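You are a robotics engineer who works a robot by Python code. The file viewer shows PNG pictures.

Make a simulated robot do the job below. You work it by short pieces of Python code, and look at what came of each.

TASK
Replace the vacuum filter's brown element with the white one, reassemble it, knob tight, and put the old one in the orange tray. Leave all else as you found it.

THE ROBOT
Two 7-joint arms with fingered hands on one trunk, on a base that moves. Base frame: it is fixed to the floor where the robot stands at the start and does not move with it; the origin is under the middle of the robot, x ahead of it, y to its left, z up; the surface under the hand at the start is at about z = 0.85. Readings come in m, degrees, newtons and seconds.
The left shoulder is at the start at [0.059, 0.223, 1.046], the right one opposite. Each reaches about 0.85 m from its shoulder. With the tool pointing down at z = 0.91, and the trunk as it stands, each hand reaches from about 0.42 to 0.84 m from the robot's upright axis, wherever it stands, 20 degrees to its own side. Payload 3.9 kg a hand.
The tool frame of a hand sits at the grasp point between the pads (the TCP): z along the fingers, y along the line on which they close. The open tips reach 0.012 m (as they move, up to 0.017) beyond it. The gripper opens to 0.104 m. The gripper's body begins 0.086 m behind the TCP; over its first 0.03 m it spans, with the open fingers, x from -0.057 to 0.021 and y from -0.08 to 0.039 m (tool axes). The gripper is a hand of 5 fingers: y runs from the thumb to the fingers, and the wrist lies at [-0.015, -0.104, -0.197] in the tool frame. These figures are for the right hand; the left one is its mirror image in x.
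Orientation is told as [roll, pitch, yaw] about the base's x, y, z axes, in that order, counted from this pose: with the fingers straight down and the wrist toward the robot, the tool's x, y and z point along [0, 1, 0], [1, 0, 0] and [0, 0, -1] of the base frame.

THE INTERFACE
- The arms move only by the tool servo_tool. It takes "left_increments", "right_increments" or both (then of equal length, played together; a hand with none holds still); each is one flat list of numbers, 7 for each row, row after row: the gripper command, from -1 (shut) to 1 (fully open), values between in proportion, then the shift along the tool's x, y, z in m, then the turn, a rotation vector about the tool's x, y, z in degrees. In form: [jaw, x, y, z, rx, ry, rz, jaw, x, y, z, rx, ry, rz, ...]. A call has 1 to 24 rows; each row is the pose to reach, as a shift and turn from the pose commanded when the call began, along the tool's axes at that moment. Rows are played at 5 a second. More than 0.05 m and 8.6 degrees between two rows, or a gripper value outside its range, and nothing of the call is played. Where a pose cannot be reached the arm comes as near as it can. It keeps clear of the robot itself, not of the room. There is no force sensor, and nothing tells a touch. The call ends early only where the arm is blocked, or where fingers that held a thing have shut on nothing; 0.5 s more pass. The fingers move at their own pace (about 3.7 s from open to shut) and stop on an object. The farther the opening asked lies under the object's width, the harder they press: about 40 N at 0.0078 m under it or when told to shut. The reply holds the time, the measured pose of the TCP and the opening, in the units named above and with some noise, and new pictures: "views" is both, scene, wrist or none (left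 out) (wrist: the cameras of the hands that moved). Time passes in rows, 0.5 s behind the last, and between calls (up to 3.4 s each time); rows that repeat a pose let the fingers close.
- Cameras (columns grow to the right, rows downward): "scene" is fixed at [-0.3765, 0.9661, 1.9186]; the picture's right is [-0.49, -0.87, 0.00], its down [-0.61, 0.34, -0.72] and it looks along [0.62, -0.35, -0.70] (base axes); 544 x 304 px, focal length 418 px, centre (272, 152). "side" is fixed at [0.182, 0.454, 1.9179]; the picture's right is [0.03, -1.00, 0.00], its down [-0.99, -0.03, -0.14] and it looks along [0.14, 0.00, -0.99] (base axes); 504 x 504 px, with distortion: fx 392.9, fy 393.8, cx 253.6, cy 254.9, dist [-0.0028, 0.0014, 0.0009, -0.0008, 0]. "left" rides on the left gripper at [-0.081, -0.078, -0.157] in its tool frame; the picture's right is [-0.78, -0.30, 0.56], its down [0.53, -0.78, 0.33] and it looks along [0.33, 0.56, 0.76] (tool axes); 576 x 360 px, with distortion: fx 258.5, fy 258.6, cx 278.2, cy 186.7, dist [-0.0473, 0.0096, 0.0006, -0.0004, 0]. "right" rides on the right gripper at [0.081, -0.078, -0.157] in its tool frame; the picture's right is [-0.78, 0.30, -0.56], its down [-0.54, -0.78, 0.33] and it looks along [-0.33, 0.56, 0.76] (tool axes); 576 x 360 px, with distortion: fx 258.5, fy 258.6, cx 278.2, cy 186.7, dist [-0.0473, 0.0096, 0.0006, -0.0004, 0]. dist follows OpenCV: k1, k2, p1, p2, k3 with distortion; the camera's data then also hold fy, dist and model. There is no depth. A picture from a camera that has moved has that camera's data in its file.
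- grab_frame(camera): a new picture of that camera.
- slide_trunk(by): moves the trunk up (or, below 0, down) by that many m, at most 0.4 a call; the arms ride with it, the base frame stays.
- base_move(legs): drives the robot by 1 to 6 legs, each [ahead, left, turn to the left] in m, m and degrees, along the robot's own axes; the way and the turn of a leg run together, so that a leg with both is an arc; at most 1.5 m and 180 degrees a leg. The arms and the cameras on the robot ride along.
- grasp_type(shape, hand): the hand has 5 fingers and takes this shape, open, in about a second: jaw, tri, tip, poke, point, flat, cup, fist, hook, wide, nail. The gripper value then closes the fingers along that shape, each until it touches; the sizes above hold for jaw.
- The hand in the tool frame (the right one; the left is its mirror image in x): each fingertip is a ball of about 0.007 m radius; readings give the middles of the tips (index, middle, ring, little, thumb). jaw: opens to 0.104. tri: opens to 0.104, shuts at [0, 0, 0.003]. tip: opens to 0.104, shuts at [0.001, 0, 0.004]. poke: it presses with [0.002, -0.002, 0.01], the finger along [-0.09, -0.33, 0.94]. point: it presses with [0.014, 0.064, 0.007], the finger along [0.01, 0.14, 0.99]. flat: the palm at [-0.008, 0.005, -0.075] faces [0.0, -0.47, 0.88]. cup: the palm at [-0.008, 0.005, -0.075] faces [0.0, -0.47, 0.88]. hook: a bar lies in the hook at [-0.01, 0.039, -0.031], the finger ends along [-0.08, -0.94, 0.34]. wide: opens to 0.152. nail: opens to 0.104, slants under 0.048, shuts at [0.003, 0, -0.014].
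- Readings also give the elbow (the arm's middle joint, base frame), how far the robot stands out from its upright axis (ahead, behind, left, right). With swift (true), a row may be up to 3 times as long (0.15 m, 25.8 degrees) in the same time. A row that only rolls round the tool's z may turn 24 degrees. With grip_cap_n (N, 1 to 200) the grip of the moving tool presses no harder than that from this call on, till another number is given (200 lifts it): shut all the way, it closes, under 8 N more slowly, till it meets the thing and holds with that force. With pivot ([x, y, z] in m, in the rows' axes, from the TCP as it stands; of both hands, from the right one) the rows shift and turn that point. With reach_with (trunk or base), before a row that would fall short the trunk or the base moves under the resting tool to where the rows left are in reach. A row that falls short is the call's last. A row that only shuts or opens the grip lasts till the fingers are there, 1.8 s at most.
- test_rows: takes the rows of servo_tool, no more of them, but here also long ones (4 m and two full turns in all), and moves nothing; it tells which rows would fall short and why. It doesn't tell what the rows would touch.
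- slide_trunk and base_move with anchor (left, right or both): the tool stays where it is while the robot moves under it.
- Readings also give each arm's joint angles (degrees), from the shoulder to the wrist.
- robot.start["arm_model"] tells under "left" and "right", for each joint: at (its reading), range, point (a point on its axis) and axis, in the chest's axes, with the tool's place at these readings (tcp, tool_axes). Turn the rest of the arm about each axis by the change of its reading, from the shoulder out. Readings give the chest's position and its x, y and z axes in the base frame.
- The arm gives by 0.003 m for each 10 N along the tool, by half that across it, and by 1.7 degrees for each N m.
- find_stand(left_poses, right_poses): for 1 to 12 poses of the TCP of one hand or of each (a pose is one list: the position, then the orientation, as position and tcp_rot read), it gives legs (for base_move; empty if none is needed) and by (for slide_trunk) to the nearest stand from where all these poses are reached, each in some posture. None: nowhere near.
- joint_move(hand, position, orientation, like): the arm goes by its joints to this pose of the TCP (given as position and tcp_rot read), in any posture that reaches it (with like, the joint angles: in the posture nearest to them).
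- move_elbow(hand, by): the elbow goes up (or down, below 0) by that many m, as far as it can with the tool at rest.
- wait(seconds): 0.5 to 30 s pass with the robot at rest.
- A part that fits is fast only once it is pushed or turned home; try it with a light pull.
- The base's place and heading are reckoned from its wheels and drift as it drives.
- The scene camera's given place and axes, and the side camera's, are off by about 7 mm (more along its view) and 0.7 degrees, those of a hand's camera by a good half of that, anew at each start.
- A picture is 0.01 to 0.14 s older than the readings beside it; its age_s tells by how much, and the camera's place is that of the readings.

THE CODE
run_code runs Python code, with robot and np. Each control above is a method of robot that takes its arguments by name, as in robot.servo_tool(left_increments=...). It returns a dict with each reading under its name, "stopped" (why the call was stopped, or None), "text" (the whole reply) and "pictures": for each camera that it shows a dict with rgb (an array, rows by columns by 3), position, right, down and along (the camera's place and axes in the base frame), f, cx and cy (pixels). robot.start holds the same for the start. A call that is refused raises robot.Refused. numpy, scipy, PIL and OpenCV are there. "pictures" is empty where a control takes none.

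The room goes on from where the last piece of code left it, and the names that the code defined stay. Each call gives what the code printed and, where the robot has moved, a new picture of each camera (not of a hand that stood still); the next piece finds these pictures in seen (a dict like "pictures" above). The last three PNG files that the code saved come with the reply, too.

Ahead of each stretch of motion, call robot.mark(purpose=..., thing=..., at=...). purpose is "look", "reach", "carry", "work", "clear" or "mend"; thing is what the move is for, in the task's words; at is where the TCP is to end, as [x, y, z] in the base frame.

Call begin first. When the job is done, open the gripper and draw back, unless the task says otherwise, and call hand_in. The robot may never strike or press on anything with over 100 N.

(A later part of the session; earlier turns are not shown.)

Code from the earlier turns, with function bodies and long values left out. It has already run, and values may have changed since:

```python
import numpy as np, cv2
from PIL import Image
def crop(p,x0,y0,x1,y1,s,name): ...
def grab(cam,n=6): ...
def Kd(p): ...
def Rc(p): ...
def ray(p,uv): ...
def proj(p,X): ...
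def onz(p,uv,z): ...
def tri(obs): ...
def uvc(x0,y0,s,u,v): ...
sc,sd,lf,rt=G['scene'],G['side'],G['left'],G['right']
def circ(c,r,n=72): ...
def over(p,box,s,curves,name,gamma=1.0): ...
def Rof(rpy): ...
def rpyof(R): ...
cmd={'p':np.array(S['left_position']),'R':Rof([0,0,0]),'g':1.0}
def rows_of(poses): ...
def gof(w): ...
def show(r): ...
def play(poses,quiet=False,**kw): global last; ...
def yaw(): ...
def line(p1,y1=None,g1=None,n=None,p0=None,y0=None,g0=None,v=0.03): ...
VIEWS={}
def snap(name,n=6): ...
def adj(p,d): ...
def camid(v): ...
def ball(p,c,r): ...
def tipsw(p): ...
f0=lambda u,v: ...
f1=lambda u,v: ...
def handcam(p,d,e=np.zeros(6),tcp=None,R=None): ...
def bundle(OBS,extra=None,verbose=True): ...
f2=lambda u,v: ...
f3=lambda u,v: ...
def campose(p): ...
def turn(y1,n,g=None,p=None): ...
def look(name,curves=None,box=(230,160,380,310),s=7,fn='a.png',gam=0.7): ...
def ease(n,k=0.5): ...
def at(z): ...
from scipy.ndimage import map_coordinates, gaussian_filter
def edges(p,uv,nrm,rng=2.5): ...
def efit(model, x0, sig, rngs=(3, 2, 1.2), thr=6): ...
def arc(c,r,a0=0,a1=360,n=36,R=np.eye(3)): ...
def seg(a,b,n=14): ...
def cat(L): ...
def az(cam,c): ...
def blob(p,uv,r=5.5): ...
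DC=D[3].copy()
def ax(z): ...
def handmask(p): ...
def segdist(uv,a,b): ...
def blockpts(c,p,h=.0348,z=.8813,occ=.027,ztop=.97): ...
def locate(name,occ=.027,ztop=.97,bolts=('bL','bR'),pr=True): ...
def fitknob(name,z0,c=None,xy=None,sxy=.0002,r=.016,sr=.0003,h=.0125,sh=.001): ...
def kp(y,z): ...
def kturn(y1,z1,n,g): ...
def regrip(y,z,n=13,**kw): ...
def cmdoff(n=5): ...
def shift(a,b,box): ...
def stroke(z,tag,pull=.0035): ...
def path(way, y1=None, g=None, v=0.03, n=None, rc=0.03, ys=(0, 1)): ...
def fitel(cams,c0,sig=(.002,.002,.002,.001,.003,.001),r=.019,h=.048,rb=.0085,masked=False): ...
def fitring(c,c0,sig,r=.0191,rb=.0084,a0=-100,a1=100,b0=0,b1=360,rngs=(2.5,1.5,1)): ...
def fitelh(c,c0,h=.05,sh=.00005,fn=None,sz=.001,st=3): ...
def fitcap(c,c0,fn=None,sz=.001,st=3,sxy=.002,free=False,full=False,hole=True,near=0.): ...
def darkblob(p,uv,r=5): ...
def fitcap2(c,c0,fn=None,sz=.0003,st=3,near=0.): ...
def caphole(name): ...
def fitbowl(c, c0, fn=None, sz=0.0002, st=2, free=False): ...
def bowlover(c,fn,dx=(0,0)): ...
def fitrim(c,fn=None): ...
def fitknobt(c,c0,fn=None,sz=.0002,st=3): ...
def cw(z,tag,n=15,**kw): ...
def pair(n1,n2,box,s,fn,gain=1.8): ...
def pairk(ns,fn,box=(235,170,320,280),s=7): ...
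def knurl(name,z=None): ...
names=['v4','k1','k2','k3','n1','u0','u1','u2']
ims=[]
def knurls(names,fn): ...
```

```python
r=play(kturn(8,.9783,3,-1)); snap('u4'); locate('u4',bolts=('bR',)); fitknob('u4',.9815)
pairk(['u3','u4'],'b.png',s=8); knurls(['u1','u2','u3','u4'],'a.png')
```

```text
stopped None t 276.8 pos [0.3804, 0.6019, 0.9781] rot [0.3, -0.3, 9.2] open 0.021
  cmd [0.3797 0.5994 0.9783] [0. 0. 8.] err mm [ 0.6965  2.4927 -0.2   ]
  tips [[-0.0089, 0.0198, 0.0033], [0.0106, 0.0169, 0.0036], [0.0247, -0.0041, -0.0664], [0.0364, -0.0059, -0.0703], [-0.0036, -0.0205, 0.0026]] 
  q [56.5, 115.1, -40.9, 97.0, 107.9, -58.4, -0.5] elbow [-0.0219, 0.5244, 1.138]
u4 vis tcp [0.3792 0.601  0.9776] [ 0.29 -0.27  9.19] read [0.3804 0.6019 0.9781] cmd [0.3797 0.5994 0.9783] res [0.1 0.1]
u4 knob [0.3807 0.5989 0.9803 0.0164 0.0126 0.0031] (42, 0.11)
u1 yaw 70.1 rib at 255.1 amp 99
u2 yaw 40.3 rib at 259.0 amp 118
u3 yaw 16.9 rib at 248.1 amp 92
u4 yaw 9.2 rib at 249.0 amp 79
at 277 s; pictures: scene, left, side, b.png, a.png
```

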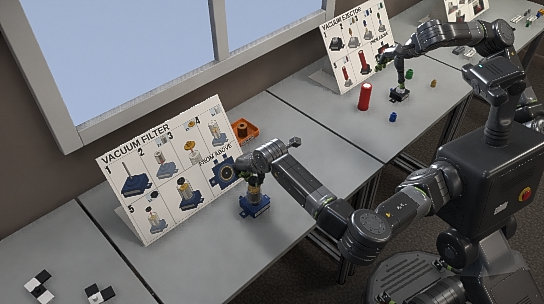

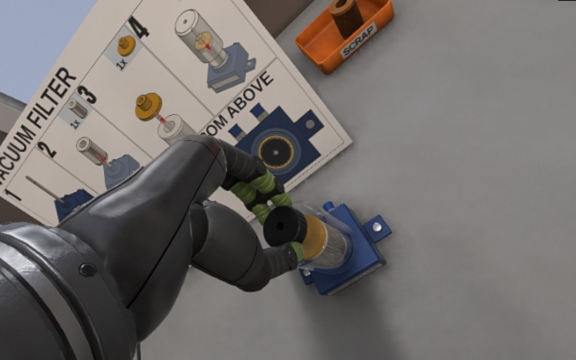

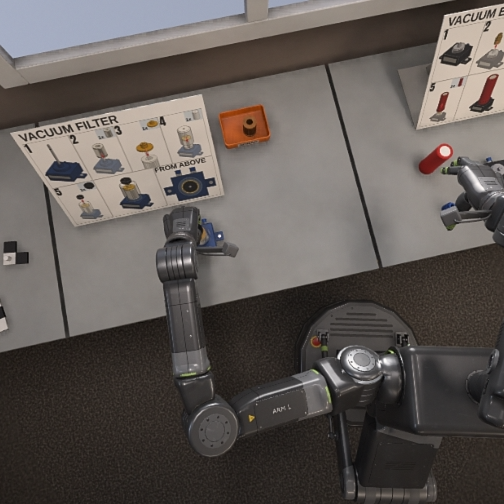

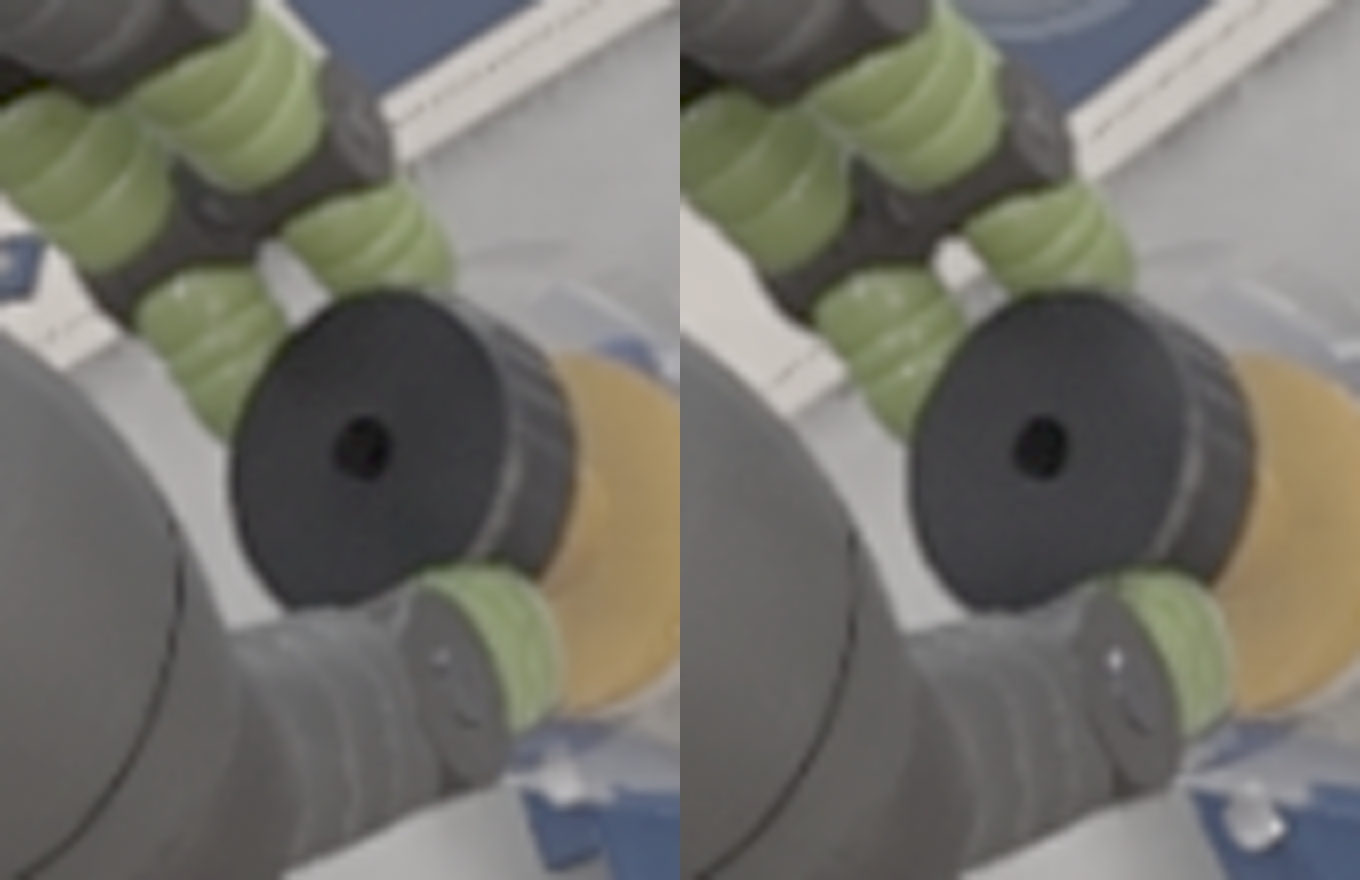

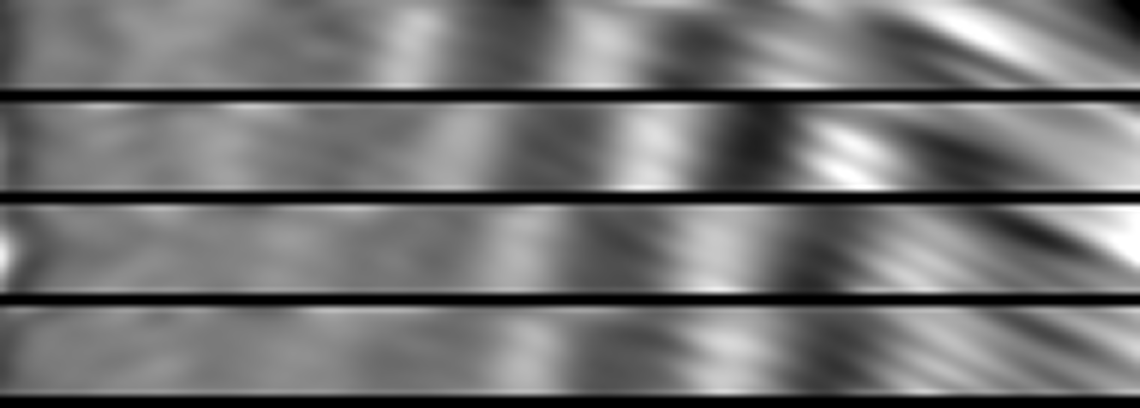

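```python
end=[0.32,0.44,1.05]
robot.mark(purpose='clear',thing='knob',at=end)
r=play([(gof(.055),cmd['p'],cmd['R'])]); snap('z0'); locate('z0',bolts=('bR',)); fitknob('z0',.9812)
knurls(['u4','z0'],'c.png')
p0=cmd['p']
r=play(path([[p0[0],p0[1],1.05],end],y1=0,g=1,rc=.04,n=10))
z1=snap('z1'); scn=grab('scene',6); sdn=grab('side',6)
def sbs(a,b,box,s,fn):
    x0,y0,x1,y1=box; Image.fromarray(np.hstack([cv2.resize(np.ascontiguousarray(p['rgb'][y0:y1,x0:x1]),None,fx=s,fy=s,interpolation=cv2.INTER_CUBIC) for p in (a,b)])).save(fn)
sbs(sc,scn,(228,168,280,226),14,'a.png'); sbs(sd,sdn,(160,90,340,280),4,'b.png')
print('board',shift(sd,sdn,(60,110,200,200)),'tray',shift(sd,sdn,(215,105,238,155)))
```

```text
stopped None t 278.5 pos [0.3795, 0.5996, 0.9787] rot [-0.1, 0.0, 8.0] open 0.055
  cmd [0.3797 0.5994 0.9783] [0. 0. 8.] err mm [-0.2035  0.1927  0.4   ]
  tips [[-0.0092, 0.0343, 0.004], [0.0097, 0.0357, 0.0044], [0.0248, -0.0065, -0.0559], [0.0364, -0.0088, -0.0635], [0.0, -0.0369, 0.0027]] 
  q [56.8, 114.5, -40.7, 96.2, 108.8, -59.3, -2.1] elbow [-0.0192, 0.5244, 1.1387]
z0 vis tcp [0.3791 0.5994 0.9786] [-0.1   0.01  8.  ] read [0.3795 0.5996 0.9787] cmd [0.3797 0.5994 0.9783] res [0. 0.]
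z0 knob [0.38   0.5988 0.9818 0.0162 0.0127 0.0031] (62, 0.19)
u4 yaw 9.2 rib at 249.0 amp 79
z0 yaw 8.0 rib at 251.5 amp 83
stopped None t 281.1 pos [0.3196, 0.44, 1.0487] rot [0.0, 0.3, 0.1] open 0.098
  cmd [0.32 0.44 1.05] [0. 0. 0.] err mm [-0.4  0.  -1.3]
  tips [[-0.0088, 0.0533, 0.0042], [0.0077, 0.0593, 0.0034], [0.0247, -0.006, -0.055], [0.0364, -0.0085, -0.0622], [0.0001, -0.0597, 0.0008]] 
  q [62.4, 125.9, -27.1, 121.3, 117.1, -66.7, 12.3] elbow [-0.0738, 0.4933, 1.1708]
board (1.0, array([-0.0016, -0.0035]), 0.0) tray (0.944, array([-0.0326,  0.0501]), -0.19)
at 292 s; pictures: scene, left, side, c.png, a.png, b.png
```

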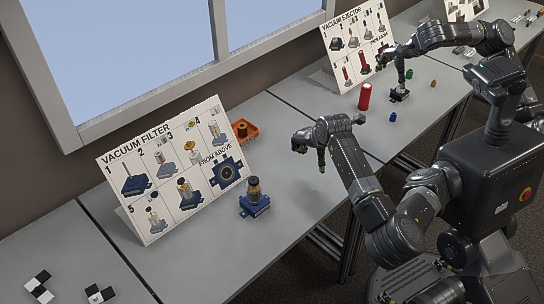

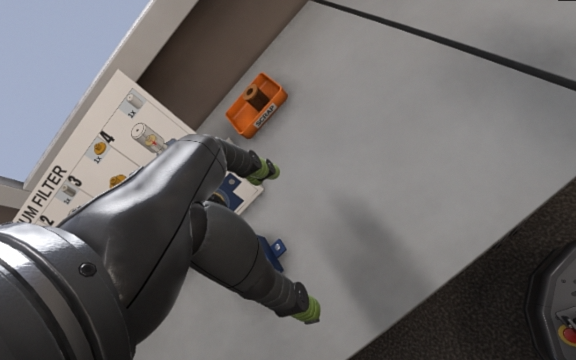

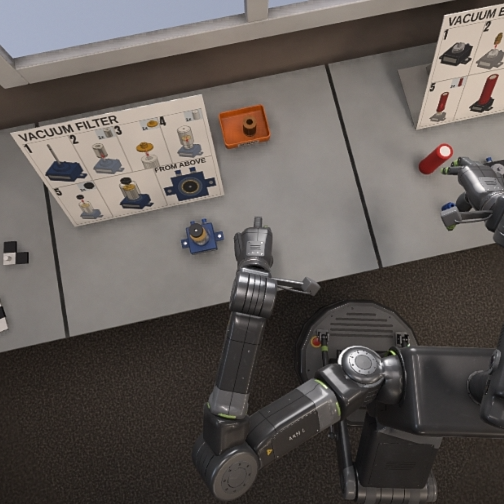

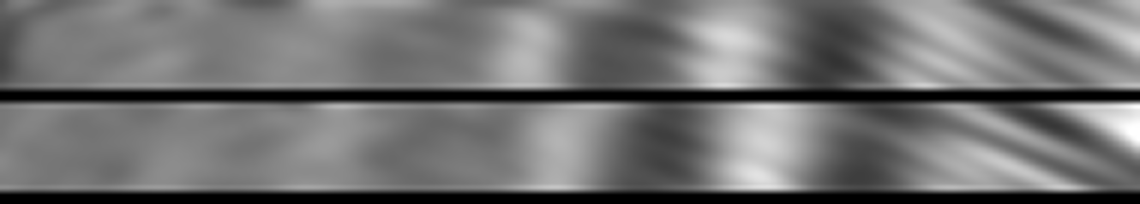

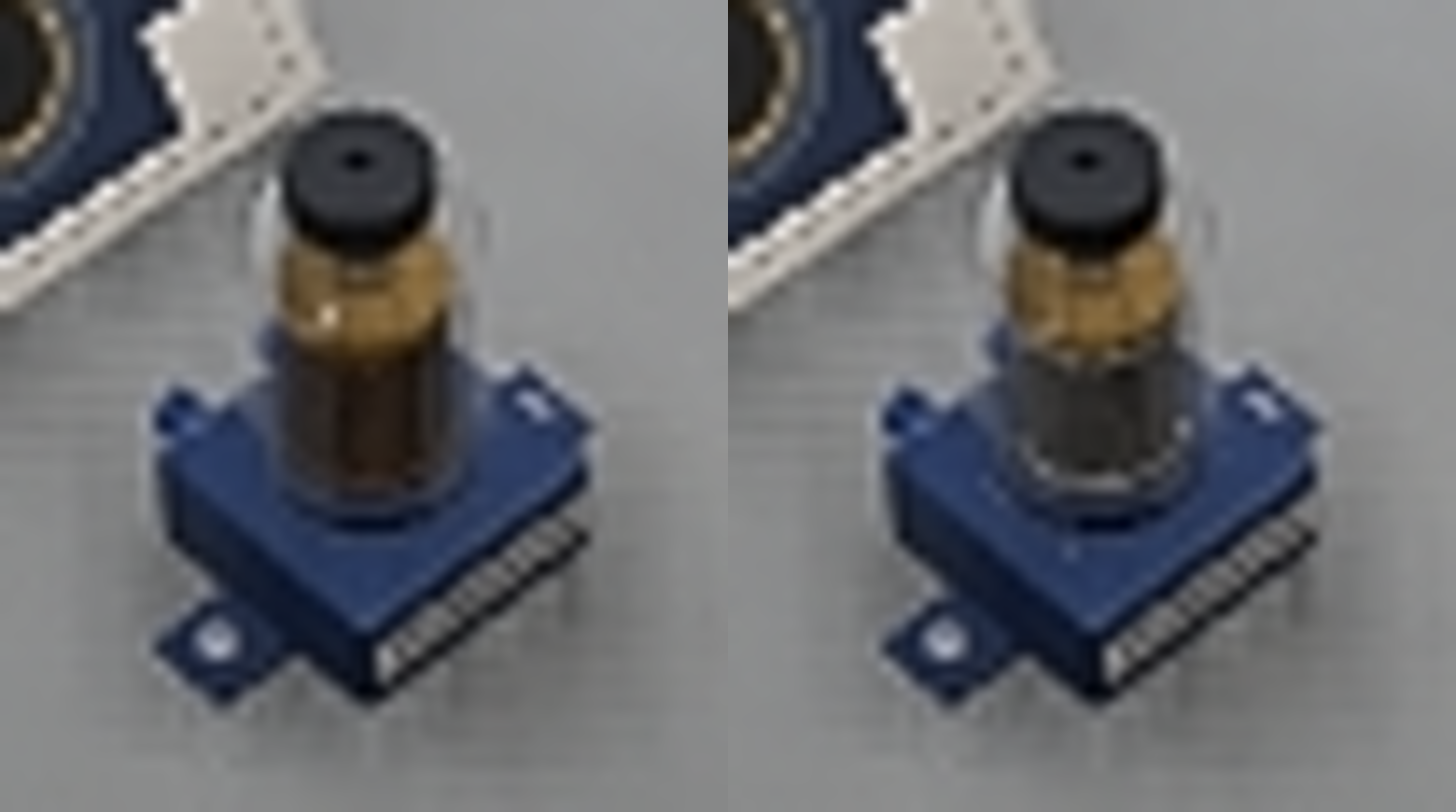

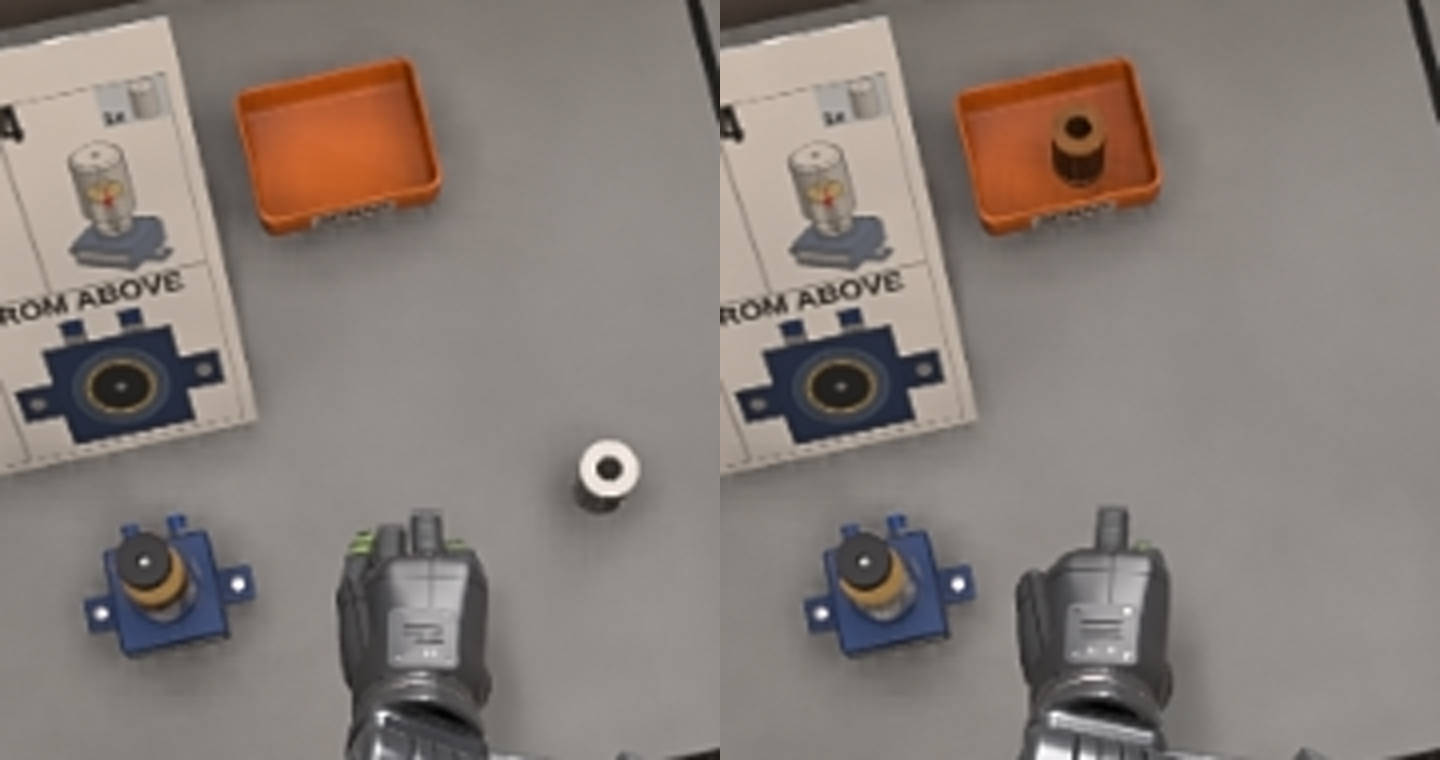

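Request:
hand_in()

```text
Handed in.
```

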